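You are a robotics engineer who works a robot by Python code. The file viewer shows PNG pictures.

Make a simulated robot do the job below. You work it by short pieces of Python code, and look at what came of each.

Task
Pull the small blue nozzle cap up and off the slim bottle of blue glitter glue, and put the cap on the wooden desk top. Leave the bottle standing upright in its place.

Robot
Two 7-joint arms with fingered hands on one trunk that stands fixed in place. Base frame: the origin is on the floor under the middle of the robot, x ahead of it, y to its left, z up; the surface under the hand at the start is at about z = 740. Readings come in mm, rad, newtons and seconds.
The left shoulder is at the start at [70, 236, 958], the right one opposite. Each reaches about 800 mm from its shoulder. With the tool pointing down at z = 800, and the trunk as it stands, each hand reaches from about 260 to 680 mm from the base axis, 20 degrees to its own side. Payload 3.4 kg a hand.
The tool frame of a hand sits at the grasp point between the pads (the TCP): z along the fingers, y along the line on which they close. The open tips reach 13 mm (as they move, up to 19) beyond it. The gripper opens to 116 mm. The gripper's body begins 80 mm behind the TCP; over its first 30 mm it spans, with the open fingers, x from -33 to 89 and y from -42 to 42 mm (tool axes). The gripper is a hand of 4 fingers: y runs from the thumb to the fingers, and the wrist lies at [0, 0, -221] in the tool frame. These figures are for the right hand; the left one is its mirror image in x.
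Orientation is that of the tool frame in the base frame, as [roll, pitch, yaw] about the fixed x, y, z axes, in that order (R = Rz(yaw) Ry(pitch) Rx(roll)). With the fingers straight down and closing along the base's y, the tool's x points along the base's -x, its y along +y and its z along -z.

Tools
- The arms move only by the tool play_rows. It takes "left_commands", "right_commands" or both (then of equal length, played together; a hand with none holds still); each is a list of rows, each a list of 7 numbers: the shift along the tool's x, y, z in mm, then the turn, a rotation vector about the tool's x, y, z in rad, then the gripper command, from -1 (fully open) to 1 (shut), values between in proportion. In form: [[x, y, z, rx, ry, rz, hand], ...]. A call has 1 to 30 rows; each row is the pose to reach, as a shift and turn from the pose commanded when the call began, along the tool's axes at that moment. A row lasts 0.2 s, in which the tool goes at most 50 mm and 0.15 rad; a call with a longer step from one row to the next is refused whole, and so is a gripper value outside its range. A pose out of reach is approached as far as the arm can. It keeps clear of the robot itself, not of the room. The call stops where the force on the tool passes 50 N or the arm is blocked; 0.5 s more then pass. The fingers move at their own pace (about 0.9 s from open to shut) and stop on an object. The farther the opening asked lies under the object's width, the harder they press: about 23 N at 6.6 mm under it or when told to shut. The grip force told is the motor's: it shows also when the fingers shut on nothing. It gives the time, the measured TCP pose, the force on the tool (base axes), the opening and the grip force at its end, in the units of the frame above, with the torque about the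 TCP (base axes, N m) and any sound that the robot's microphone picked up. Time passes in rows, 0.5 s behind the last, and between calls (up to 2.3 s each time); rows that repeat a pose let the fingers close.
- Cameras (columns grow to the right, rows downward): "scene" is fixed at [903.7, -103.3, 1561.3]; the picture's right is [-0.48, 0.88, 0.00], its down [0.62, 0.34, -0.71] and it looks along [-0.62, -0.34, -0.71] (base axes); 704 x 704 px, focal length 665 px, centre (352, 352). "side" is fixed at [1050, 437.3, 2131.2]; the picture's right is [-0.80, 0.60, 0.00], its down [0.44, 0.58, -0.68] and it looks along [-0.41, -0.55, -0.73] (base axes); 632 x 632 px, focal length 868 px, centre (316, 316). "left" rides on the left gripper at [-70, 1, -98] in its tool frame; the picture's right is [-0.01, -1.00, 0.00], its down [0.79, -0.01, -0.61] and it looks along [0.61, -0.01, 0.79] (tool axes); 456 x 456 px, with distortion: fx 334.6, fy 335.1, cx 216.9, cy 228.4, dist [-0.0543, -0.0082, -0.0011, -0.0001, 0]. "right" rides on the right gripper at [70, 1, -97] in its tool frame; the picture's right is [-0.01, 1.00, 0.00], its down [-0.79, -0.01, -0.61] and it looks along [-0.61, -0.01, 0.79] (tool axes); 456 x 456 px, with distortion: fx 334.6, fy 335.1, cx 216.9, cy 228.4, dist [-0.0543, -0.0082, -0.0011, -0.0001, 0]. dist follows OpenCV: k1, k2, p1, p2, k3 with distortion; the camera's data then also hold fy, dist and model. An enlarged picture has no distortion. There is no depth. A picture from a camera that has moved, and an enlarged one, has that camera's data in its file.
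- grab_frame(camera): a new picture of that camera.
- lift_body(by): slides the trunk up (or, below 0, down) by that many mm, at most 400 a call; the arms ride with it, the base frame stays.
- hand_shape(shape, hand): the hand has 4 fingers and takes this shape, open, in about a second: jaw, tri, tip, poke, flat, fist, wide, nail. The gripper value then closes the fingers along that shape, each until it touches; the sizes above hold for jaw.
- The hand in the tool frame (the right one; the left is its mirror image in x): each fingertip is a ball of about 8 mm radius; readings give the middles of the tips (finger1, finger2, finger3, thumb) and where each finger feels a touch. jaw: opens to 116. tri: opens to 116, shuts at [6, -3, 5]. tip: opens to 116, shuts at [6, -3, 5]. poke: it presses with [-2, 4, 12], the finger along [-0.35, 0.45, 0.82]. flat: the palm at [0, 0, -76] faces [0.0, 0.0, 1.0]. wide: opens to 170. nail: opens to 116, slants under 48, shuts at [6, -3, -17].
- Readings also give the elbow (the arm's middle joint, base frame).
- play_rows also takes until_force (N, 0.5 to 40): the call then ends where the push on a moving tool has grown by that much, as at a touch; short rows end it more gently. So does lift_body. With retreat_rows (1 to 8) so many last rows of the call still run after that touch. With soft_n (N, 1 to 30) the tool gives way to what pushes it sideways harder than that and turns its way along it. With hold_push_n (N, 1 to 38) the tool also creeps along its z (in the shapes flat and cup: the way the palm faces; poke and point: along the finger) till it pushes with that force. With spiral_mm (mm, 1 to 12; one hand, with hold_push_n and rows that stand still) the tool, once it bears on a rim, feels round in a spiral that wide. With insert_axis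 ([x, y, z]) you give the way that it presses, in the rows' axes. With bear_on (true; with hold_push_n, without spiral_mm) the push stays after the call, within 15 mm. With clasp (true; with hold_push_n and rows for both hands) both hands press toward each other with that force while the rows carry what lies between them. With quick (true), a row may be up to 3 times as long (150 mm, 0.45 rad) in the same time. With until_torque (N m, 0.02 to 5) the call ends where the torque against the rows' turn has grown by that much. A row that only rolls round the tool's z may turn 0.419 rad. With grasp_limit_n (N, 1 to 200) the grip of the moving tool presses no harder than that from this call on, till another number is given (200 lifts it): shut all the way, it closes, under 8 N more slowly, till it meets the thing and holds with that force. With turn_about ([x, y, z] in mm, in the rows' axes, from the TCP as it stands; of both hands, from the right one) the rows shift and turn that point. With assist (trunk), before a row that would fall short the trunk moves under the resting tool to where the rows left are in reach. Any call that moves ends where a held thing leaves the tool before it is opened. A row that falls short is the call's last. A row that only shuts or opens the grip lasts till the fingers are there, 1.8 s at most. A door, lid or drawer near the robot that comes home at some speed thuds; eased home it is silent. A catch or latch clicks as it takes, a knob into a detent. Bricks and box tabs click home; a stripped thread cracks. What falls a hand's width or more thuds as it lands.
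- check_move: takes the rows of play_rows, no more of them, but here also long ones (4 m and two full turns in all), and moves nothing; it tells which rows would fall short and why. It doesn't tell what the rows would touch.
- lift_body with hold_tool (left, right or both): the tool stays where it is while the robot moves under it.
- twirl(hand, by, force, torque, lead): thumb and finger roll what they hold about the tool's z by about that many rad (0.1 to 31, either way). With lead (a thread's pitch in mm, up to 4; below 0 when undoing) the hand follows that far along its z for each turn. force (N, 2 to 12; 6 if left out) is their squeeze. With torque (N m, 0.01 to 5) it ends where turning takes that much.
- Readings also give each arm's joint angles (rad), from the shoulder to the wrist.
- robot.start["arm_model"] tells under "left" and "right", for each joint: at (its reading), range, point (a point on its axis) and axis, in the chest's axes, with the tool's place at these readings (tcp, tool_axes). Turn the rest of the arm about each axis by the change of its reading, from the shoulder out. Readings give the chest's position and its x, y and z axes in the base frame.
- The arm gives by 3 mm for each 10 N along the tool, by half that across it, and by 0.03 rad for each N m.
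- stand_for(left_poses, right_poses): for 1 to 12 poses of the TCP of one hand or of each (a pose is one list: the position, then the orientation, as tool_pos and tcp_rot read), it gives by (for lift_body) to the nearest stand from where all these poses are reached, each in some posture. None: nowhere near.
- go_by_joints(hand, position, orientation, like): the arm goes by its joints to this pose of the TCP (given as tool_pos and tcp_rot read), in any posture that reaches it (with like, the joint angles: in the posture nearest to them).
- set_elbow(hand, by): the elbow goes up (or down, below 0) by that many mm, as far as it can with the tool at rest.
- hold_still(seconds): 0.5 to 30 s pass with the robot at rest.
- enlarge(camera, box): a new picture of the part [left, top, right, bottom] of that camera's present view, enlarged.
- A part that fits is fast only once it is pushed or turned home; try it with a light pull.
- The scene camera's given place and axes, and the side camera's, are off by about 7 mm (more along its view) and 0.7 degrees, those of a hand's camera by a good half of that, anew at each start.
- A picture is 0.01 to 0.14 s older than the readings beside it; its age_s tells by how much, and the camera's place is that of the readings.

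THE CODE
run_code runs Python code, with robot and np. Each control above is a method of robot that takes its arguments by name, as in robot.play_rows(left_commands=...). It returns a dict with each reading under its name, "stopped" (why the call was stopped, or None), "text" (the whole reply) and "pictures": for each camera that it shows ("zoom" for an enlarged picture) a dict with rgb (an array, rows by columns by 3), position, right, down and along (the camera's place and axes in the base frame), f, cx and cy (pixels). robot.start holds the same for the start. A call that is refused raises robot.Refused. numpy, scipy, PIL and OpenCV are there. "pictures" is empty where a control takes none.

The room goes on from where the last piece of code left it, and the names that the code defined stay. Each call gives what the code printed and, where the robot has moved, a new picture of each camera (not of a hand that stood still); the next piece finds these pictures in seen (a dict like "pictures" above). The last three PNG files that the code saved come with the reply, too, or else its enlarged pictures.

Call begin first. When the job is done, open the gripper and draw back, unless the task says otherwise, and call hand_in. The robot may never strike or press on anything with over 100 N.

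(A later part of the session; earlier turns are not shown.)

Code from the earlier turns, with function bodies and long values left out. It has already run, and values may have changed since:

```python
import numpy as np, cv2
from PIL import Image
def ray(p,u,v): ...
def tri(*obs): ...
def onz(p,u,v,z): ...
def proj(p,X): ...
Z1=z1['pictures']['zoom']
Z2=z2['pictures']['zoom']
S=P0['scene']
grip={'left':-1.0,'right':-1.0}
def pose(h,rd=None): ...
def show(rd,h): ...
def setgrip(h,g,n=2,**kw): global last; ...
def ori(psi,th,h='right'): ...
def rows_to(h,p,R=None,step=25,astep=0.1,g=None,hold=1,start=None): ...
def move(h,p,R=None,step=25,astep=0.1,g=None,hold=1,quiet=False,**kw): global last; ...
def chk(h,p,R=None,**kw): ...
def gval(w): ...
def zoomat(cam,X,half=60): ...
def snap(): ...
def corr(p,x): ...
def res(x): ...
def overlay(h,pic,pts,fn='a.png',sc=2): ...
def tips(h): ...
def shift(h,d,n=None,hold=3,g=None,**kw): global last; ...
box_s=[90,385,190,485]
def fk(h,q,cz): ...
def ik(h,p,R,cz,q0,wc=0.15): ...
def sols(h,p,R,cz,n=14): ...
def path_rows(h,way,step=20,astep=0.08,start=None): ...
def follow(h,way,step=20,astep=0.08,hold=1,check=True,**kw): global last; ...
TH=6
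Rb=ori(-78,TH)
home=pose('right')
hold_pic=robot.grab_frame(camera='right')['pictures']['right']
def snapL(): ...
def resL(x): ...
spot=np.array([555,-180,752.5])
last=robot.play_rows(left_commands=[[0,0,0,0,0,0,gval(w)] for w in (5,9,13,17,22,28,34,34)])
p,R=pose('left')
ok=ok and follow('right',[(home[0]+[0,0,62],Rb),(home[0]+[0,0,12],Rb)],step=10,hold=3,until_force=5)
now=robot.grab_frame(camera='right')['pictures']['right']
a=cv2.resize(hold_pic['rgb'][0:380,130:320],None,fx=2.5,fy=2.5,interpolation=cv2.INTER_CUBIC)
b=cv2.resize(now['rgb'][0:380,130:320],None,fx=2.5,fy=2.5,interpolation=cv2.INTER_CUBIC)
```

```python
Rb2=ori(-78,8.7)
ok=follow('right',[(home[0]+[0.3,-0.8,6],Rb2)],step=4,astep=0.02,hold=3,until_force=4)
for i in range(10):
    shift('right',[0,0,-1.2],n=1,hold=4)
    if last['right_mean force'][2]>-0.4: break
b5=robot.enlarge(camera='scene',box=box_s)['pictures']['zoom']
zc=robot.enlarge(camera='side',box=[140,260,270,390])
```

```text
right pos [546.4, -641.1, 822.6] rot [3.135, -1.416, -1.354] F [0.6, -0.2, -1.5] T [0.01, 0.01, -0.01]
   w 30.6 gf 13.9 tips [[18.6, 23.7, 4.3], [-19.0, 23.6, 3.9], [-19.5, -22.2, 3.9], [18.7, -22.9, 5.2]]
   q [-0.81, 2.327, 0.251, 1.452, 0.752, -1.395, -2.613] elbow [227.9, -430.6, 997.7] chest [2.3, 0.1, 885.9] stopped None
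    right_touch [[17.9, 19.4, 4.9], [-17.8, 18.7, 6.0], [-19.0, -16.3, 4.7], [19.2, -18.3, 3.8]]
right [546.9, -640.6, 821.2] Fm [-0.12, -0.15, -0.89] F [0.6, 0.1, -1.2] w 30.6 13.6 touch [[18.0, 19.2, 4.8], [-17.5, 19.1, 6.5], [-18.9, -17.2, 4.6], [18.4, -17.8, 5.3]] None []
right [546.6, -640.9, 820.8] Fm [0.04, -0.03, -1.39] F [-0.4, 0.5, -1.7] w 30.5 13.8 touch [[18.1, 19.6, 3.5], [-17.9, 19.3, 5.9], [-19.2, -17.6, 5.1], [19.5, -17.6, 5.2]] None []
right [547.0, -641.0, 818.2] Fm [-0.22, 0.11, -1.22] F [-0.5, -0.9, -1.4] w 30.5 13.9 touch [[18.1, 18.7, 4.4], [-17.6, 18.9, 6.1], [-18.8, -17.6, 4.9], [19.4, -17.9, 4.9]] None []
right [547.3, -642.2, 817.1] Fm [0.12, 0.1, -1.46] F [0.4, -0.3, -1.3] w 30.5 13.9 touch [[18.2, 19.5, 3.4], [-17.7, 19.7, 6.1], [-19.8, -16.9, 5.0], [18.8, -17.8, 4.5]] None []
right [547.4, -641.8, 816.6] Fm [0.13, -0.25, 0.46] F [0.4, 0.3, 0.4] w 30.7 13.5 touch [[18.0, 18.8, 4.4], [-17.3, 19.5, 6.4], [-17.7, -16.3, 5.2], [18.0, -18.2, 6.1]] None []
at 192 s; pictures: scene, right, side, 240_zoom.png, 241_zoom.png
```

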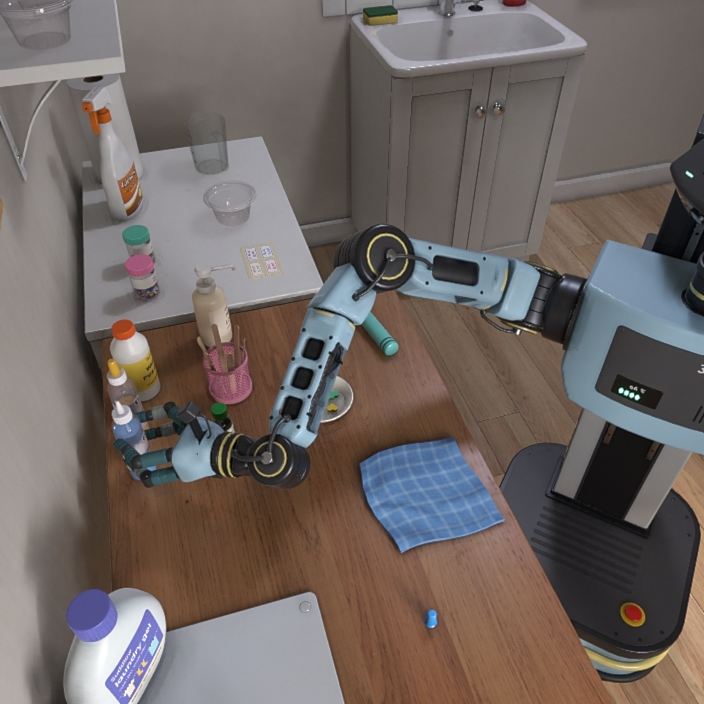

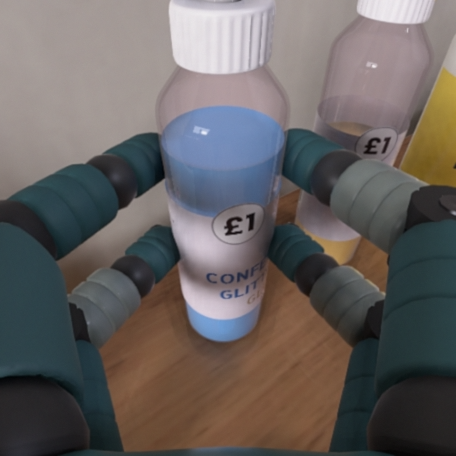

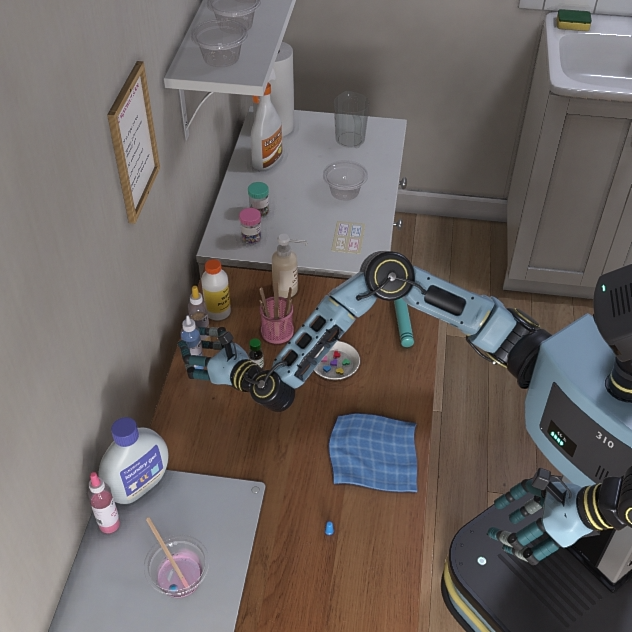

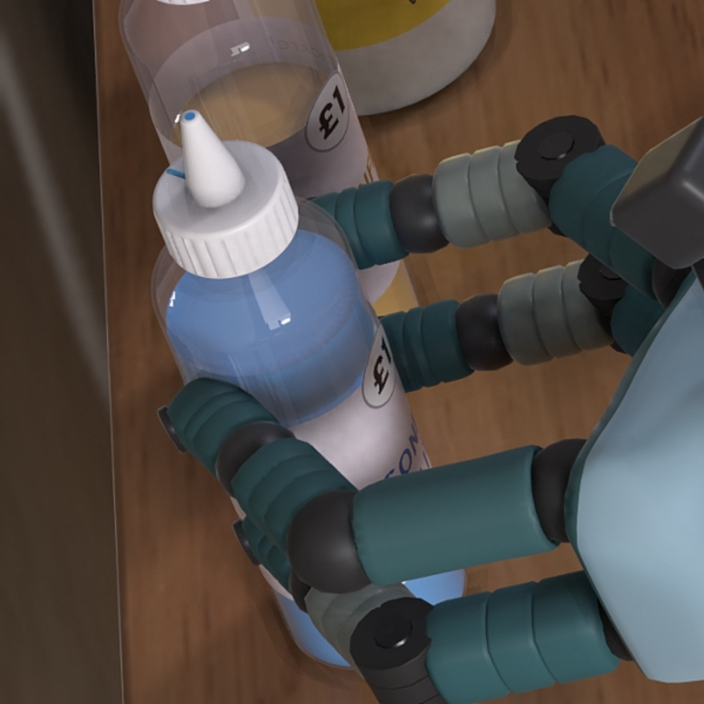

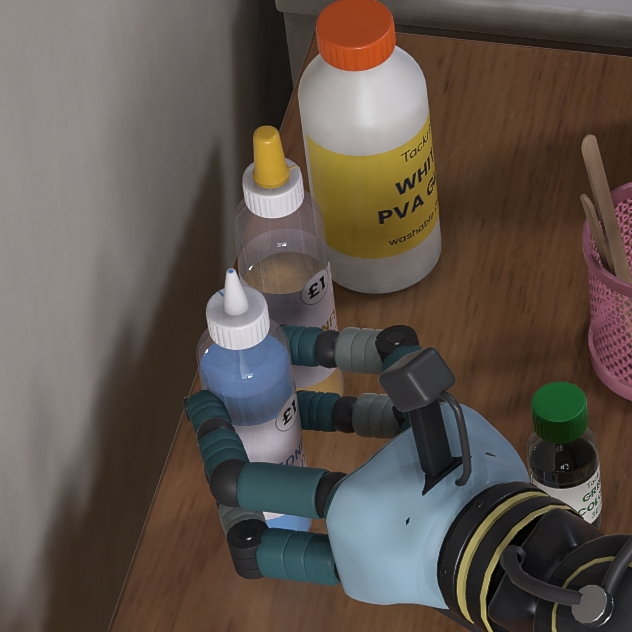

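```python
last=robot.play_rows(right_commands=[[0,0,0,0,0,0,gval(w)] for w in (28,32,36,40,45,52,60,60,60)]);grip['right']=gval(60);show(last,'right')
b6=robot.enlarge(camera='scene',box=box_s)['pictures']['zoom']
```

```text
right pos [547.2, -640.8, 816.5] rot [3.135, -1.416, -1.354] F [-0.1, 1.2, 0.8] T [-0.02, 0.0, 0.02]
   w 59.0 gf 0.2 tips [[19.7, 37.8, 5.1], [-19.3, 37.8, 4.1], [-18.5, -38.4, 4.1], [18.4, -36.0, 4.8]]
   q [-0.827, 2.328, 0.253, 1.447, 0.749, -1.391, -2.599] elbow [230.6, -430.5, 996.1] chest [2.2, 0.3, 885.9] stopped None
at 195 s; pictures: scene, right, side, 244_zoom.png
```

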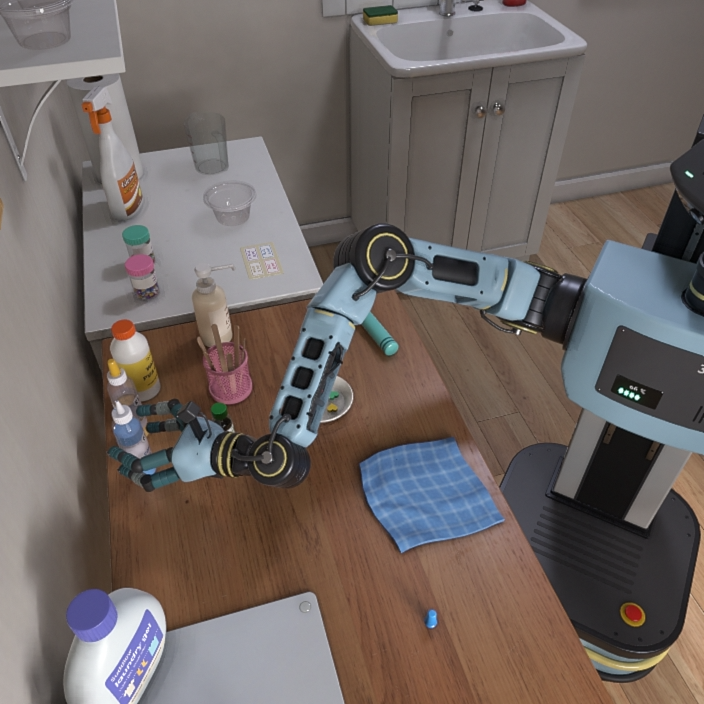

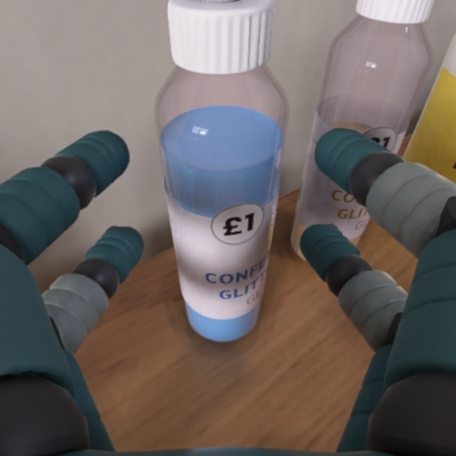

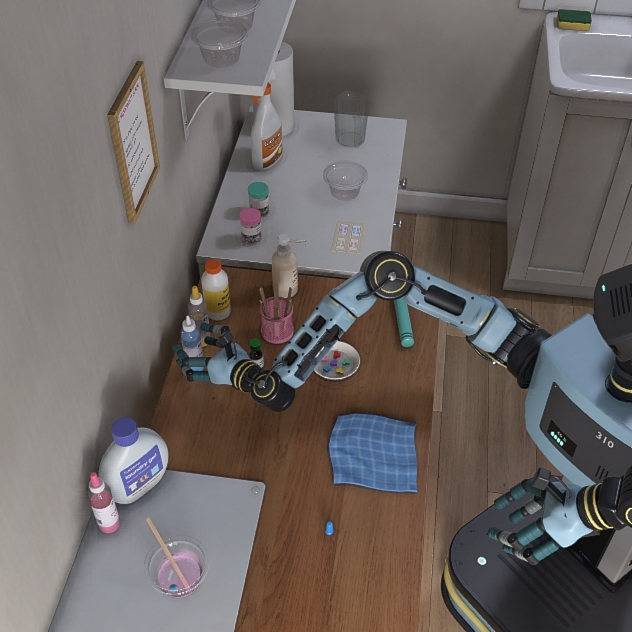

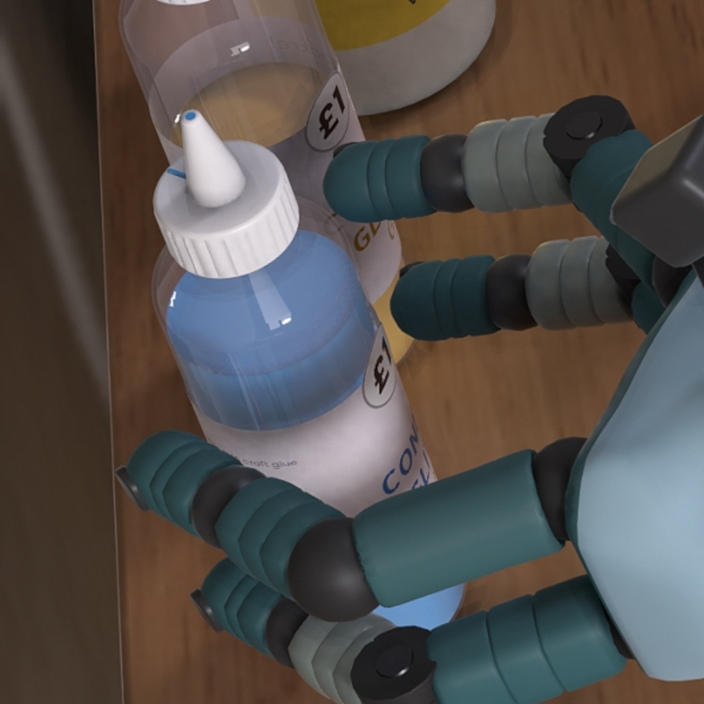

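```python
p,R=pose('right')
ok=follow('right',[(p+[-1,5,60],Rb2),([532,-565,885],Rb2)],step=8,until_force=4)
ok=ok and follow('right',[([540,-500,950],ori(-55,15)),([560,-430,1000],ori(-30,20))],step=20)
last=robot.play_rows(left_commands=[[0,0,0,0,0,0,-1]]*3,right_commands=[[0,0,0,0,0,0,-1]]*3)
last=robot.hold_still(seconds=2)
print(last['left_gripper_width'],last['right_gripper_width'],last['stopped'])
e1=robot.enlarge(camera='scene',box=[70,340,210,490])['pictures']['zoom']
e2=robot.enlarge(camera='side',box=[140,260,270,390])['pictures']['zoom']
Image.fromarray(np.hstack([Z1['rgb'],e1['rgb']])).save('cmp1.png')
Image.fromarray(np.hstack([Z2['rgb'],e2['rgb']])).save('cmp2.png')
n=robot.grab_frame(camera='scene')['pictures']['scene']
Image.fromarray(np.hstack([S['rgb'],n['rgb']])).save('cmp3.png')
```

```text
right pos [532.9, -564.2, 885.5] rot [3.138, -1.417, -1.356] F [0.4, -0.3, -0.5] T [-0.01, -0.04, 0.0]
   w 59.0 gf 0.1 tips [[19.7, 37.8, 5.1], [-19.3, 37.8, 4.1], [-18.5, -38.4, 4.1], [18.4, -36.0, 4.8]]
   q [-0.618, 2.384, 0.307, 1.667, 0.846, -1.6, -2.674] elbow [208.7, -418.0, 1037.6] chest [2.2, -0.2, 886.3] stopped None
NOT RUN right hand would fall short: row 11, 12 (row 11: joint 2, 7 at its end (1 is at the shoulder); short by 14.0 mm and 0.07 rad; another posture of the arm reaches the last pose; with assist the robot looks for a place from which the rows are in reach)
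right fingertips at the last pose, as now bent (base frame): [[550.0, -470.0, 1015.0], [538.0, -463.0, 979.0], [576.0, -397.0, 980.0], [588.0, -405.0, 1015.0]]
115.9 114.6 None
at 205 s; pictures: scene, right, left, side, cmp1.png, cmp2.png, cmp3.png
```

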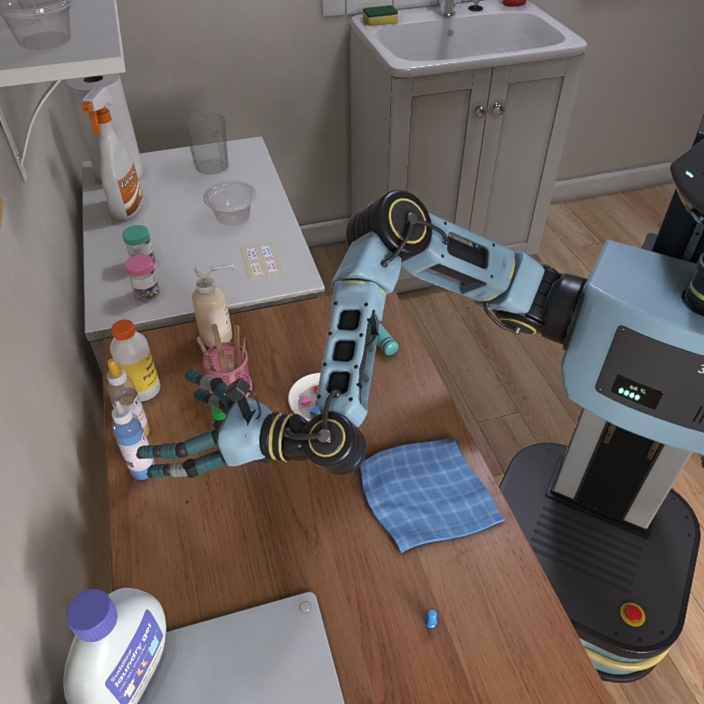

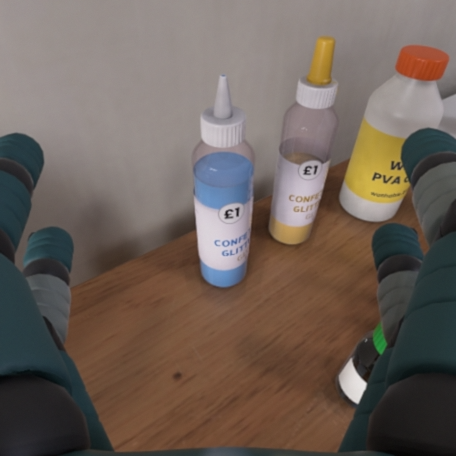

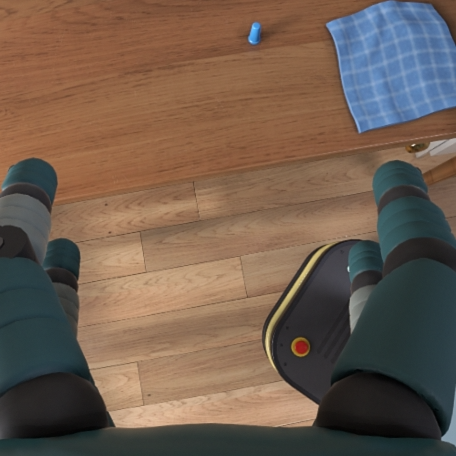

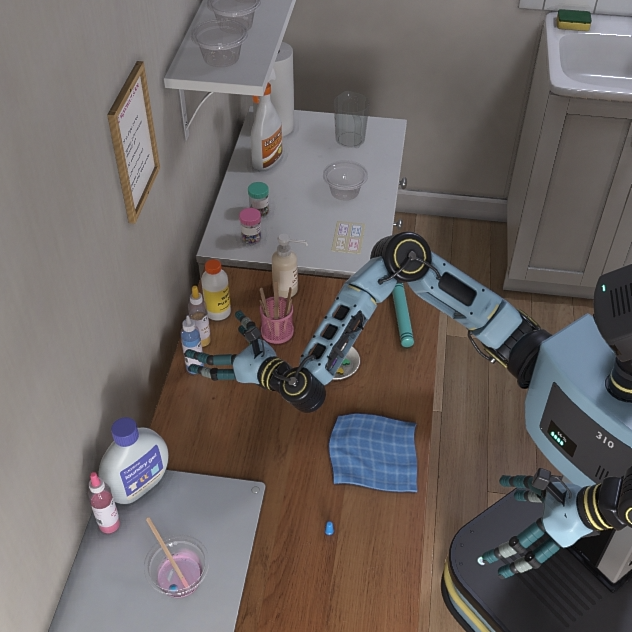

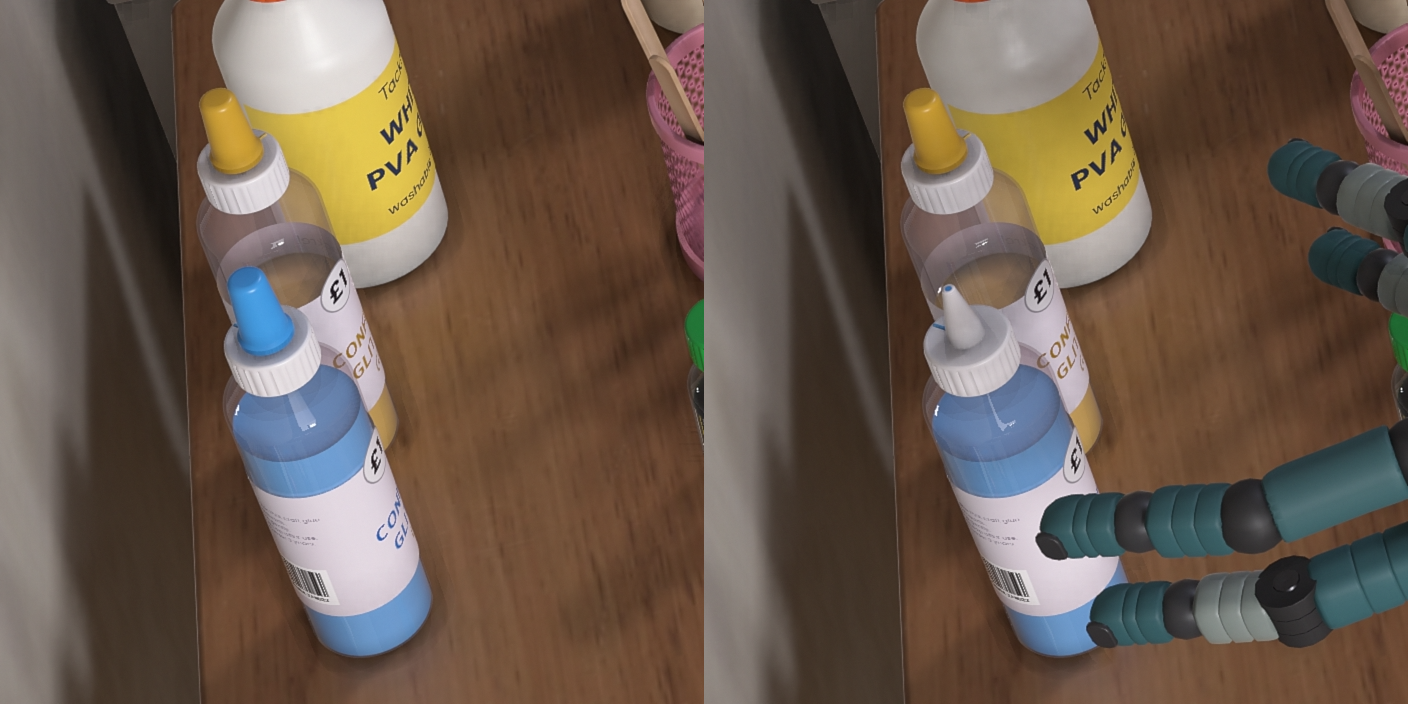

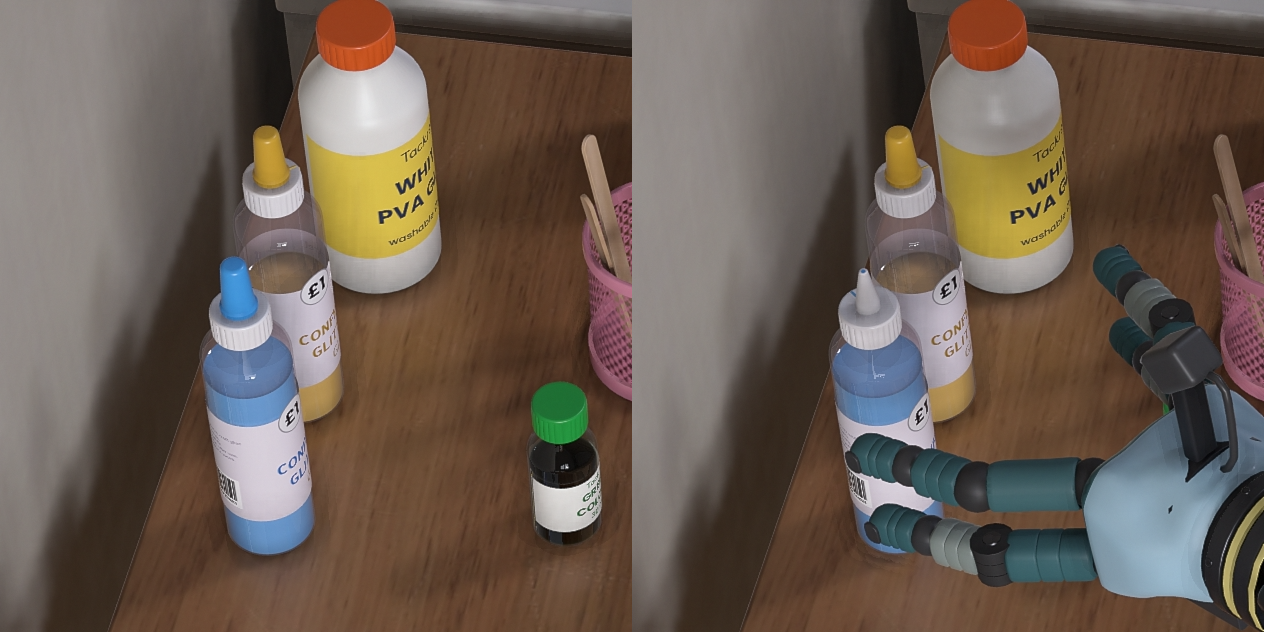

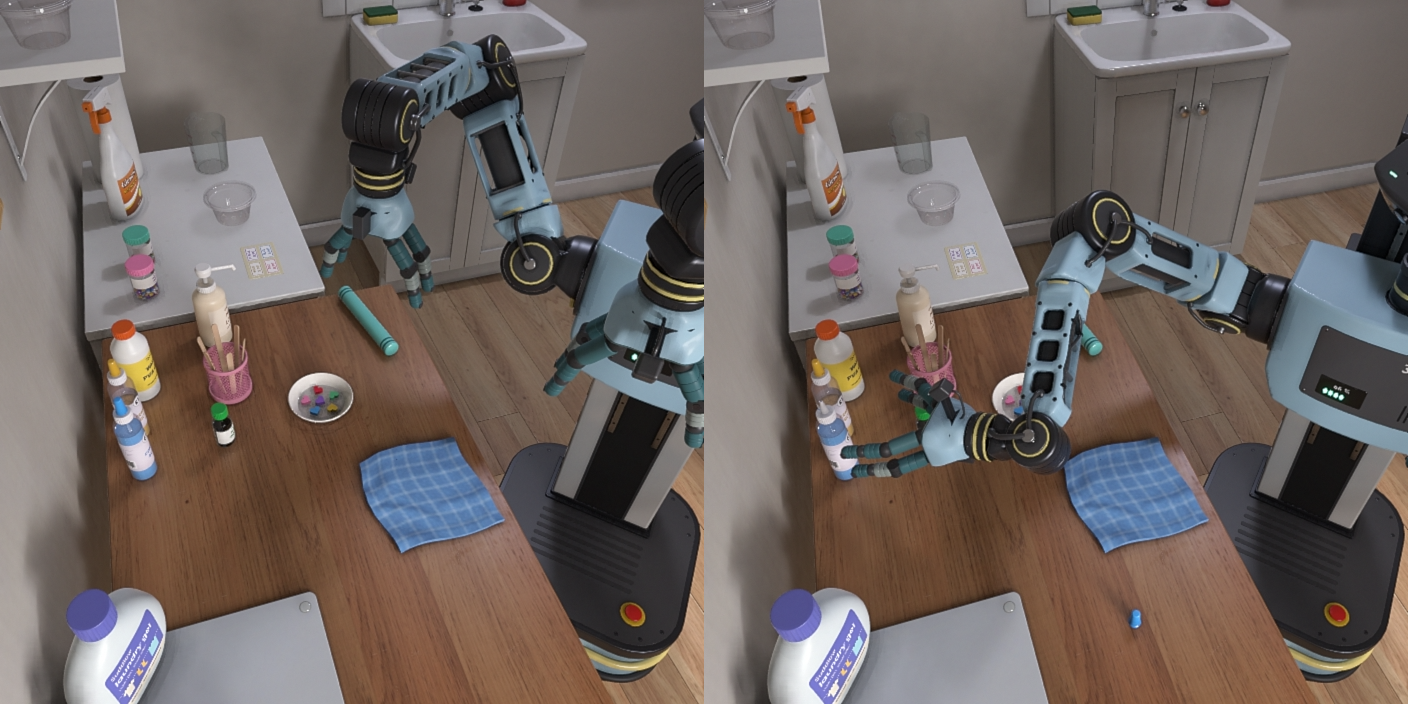

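```python
grip['left']=grip['right']=-1.0
last=robot.lift_body(by=120);show(last,'right')
ok=follow('right',[([555,-530,1000],ori(-60,8)),([590,-470,990],ori(-35,8)),([600,-390,980],ori(-10,8))],step=20)
last=robot.hold_still(seconds=2)
e1=robot.enlarge(camera='scene',box=[70,340,210,490])['pictures']['zoom']
e2=robot.enlarge(camera='side',box=[140,230,450,560])['pictures']['zoom']
```

```text
right pos [533.4, -565.5, 1003.5] rot [3.137, -1.418, -1.355] F [0.2, 0.5, 0.7] T [0.0, 0.05, 0.0]
   w 114.6 gf 0.1 tips [[18.6, 65.1, 5.4], [-19.7, 66.2, 4.5], [-19.1, -66.1, 3.8], [18.5, -66.8, 4.4]]
   q [-0.621, 2.375, 0.316, 1.669, 0.838, -1.607, -2.681] elbow [212.0, -420.9, 1155.8] chest [2.5, -0.4, 1006.2] stopped None
right pos [598.2, -389.3, 983.0] rot [-3.112, -1.429, -0.207] F [-0.5, -0.1, 0.5] T [0.04, 0.0, -0.02]
   w 114.6 gf 0.0 tips [[18.6, 65.1, 5.4], [-19.7, 66.2, 4.5], [-19.8, -66.4, 5.0], [18.5, -66.8, 4.4]]
   q [-0.227, 2.1, 0.03, 2.126, 0.066, -0.752, -2.63] elbow [125.7, -475.5, 1136.9] chest [2.5, -0.3, 1007.5] stopped None
at 213 s; pictures: scene, right, left, side, 259_zoom.png, 260_zoom.png
```

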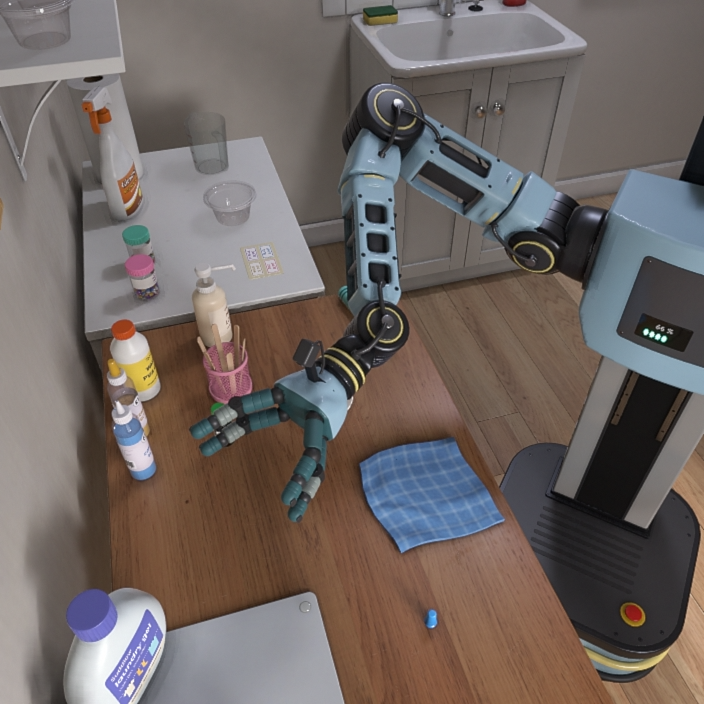

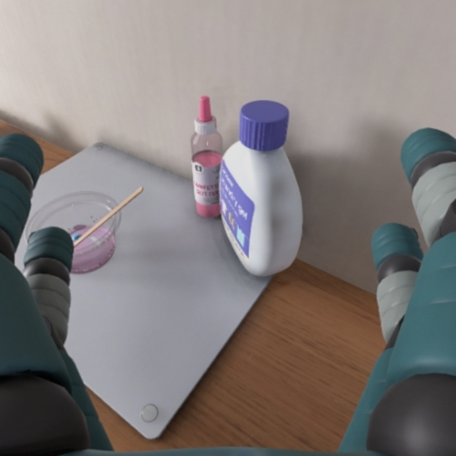

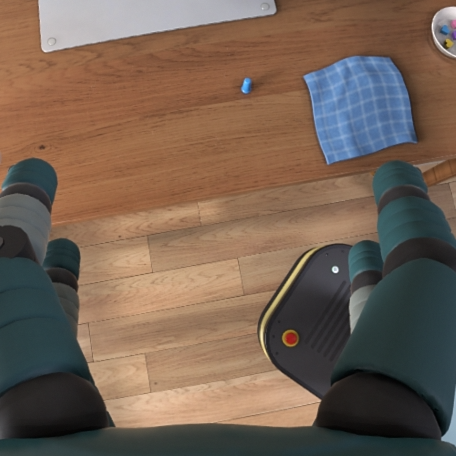

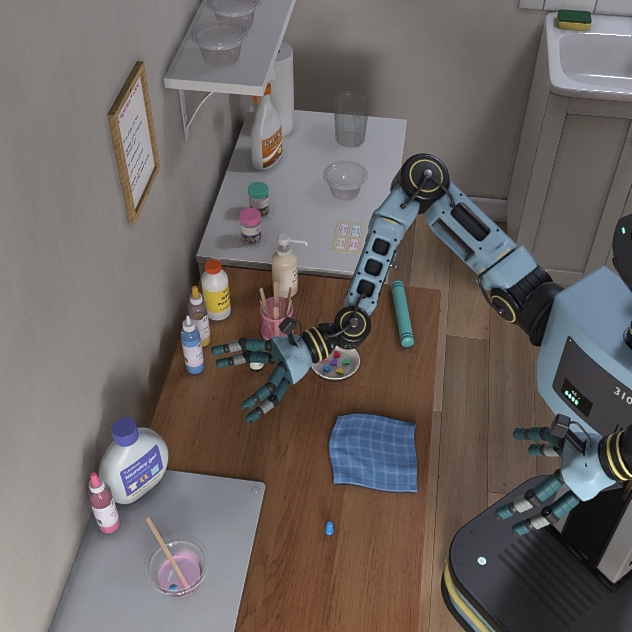

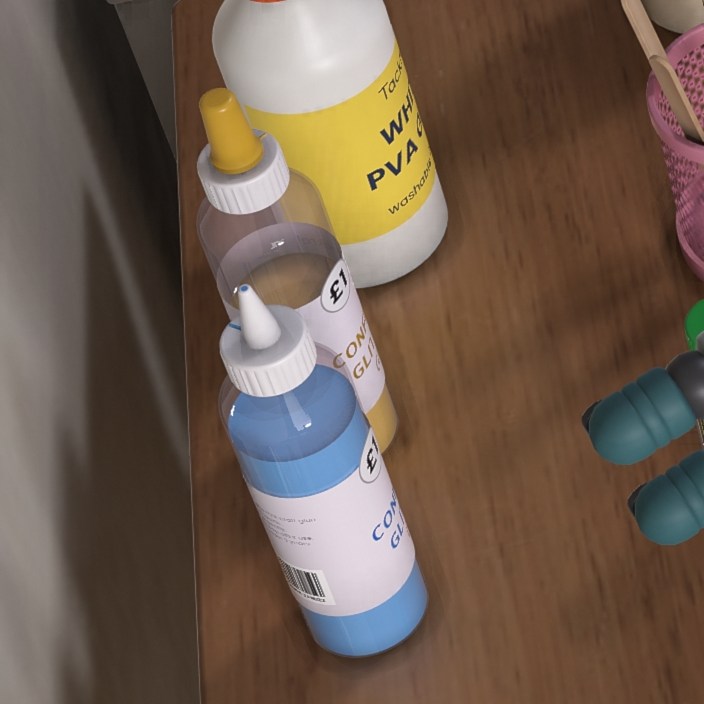

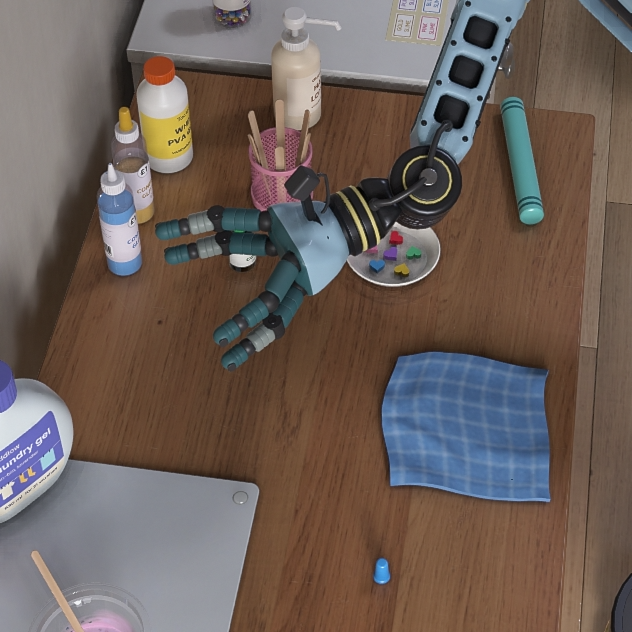

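Request:
hand_in()

```text
Handed in.
```

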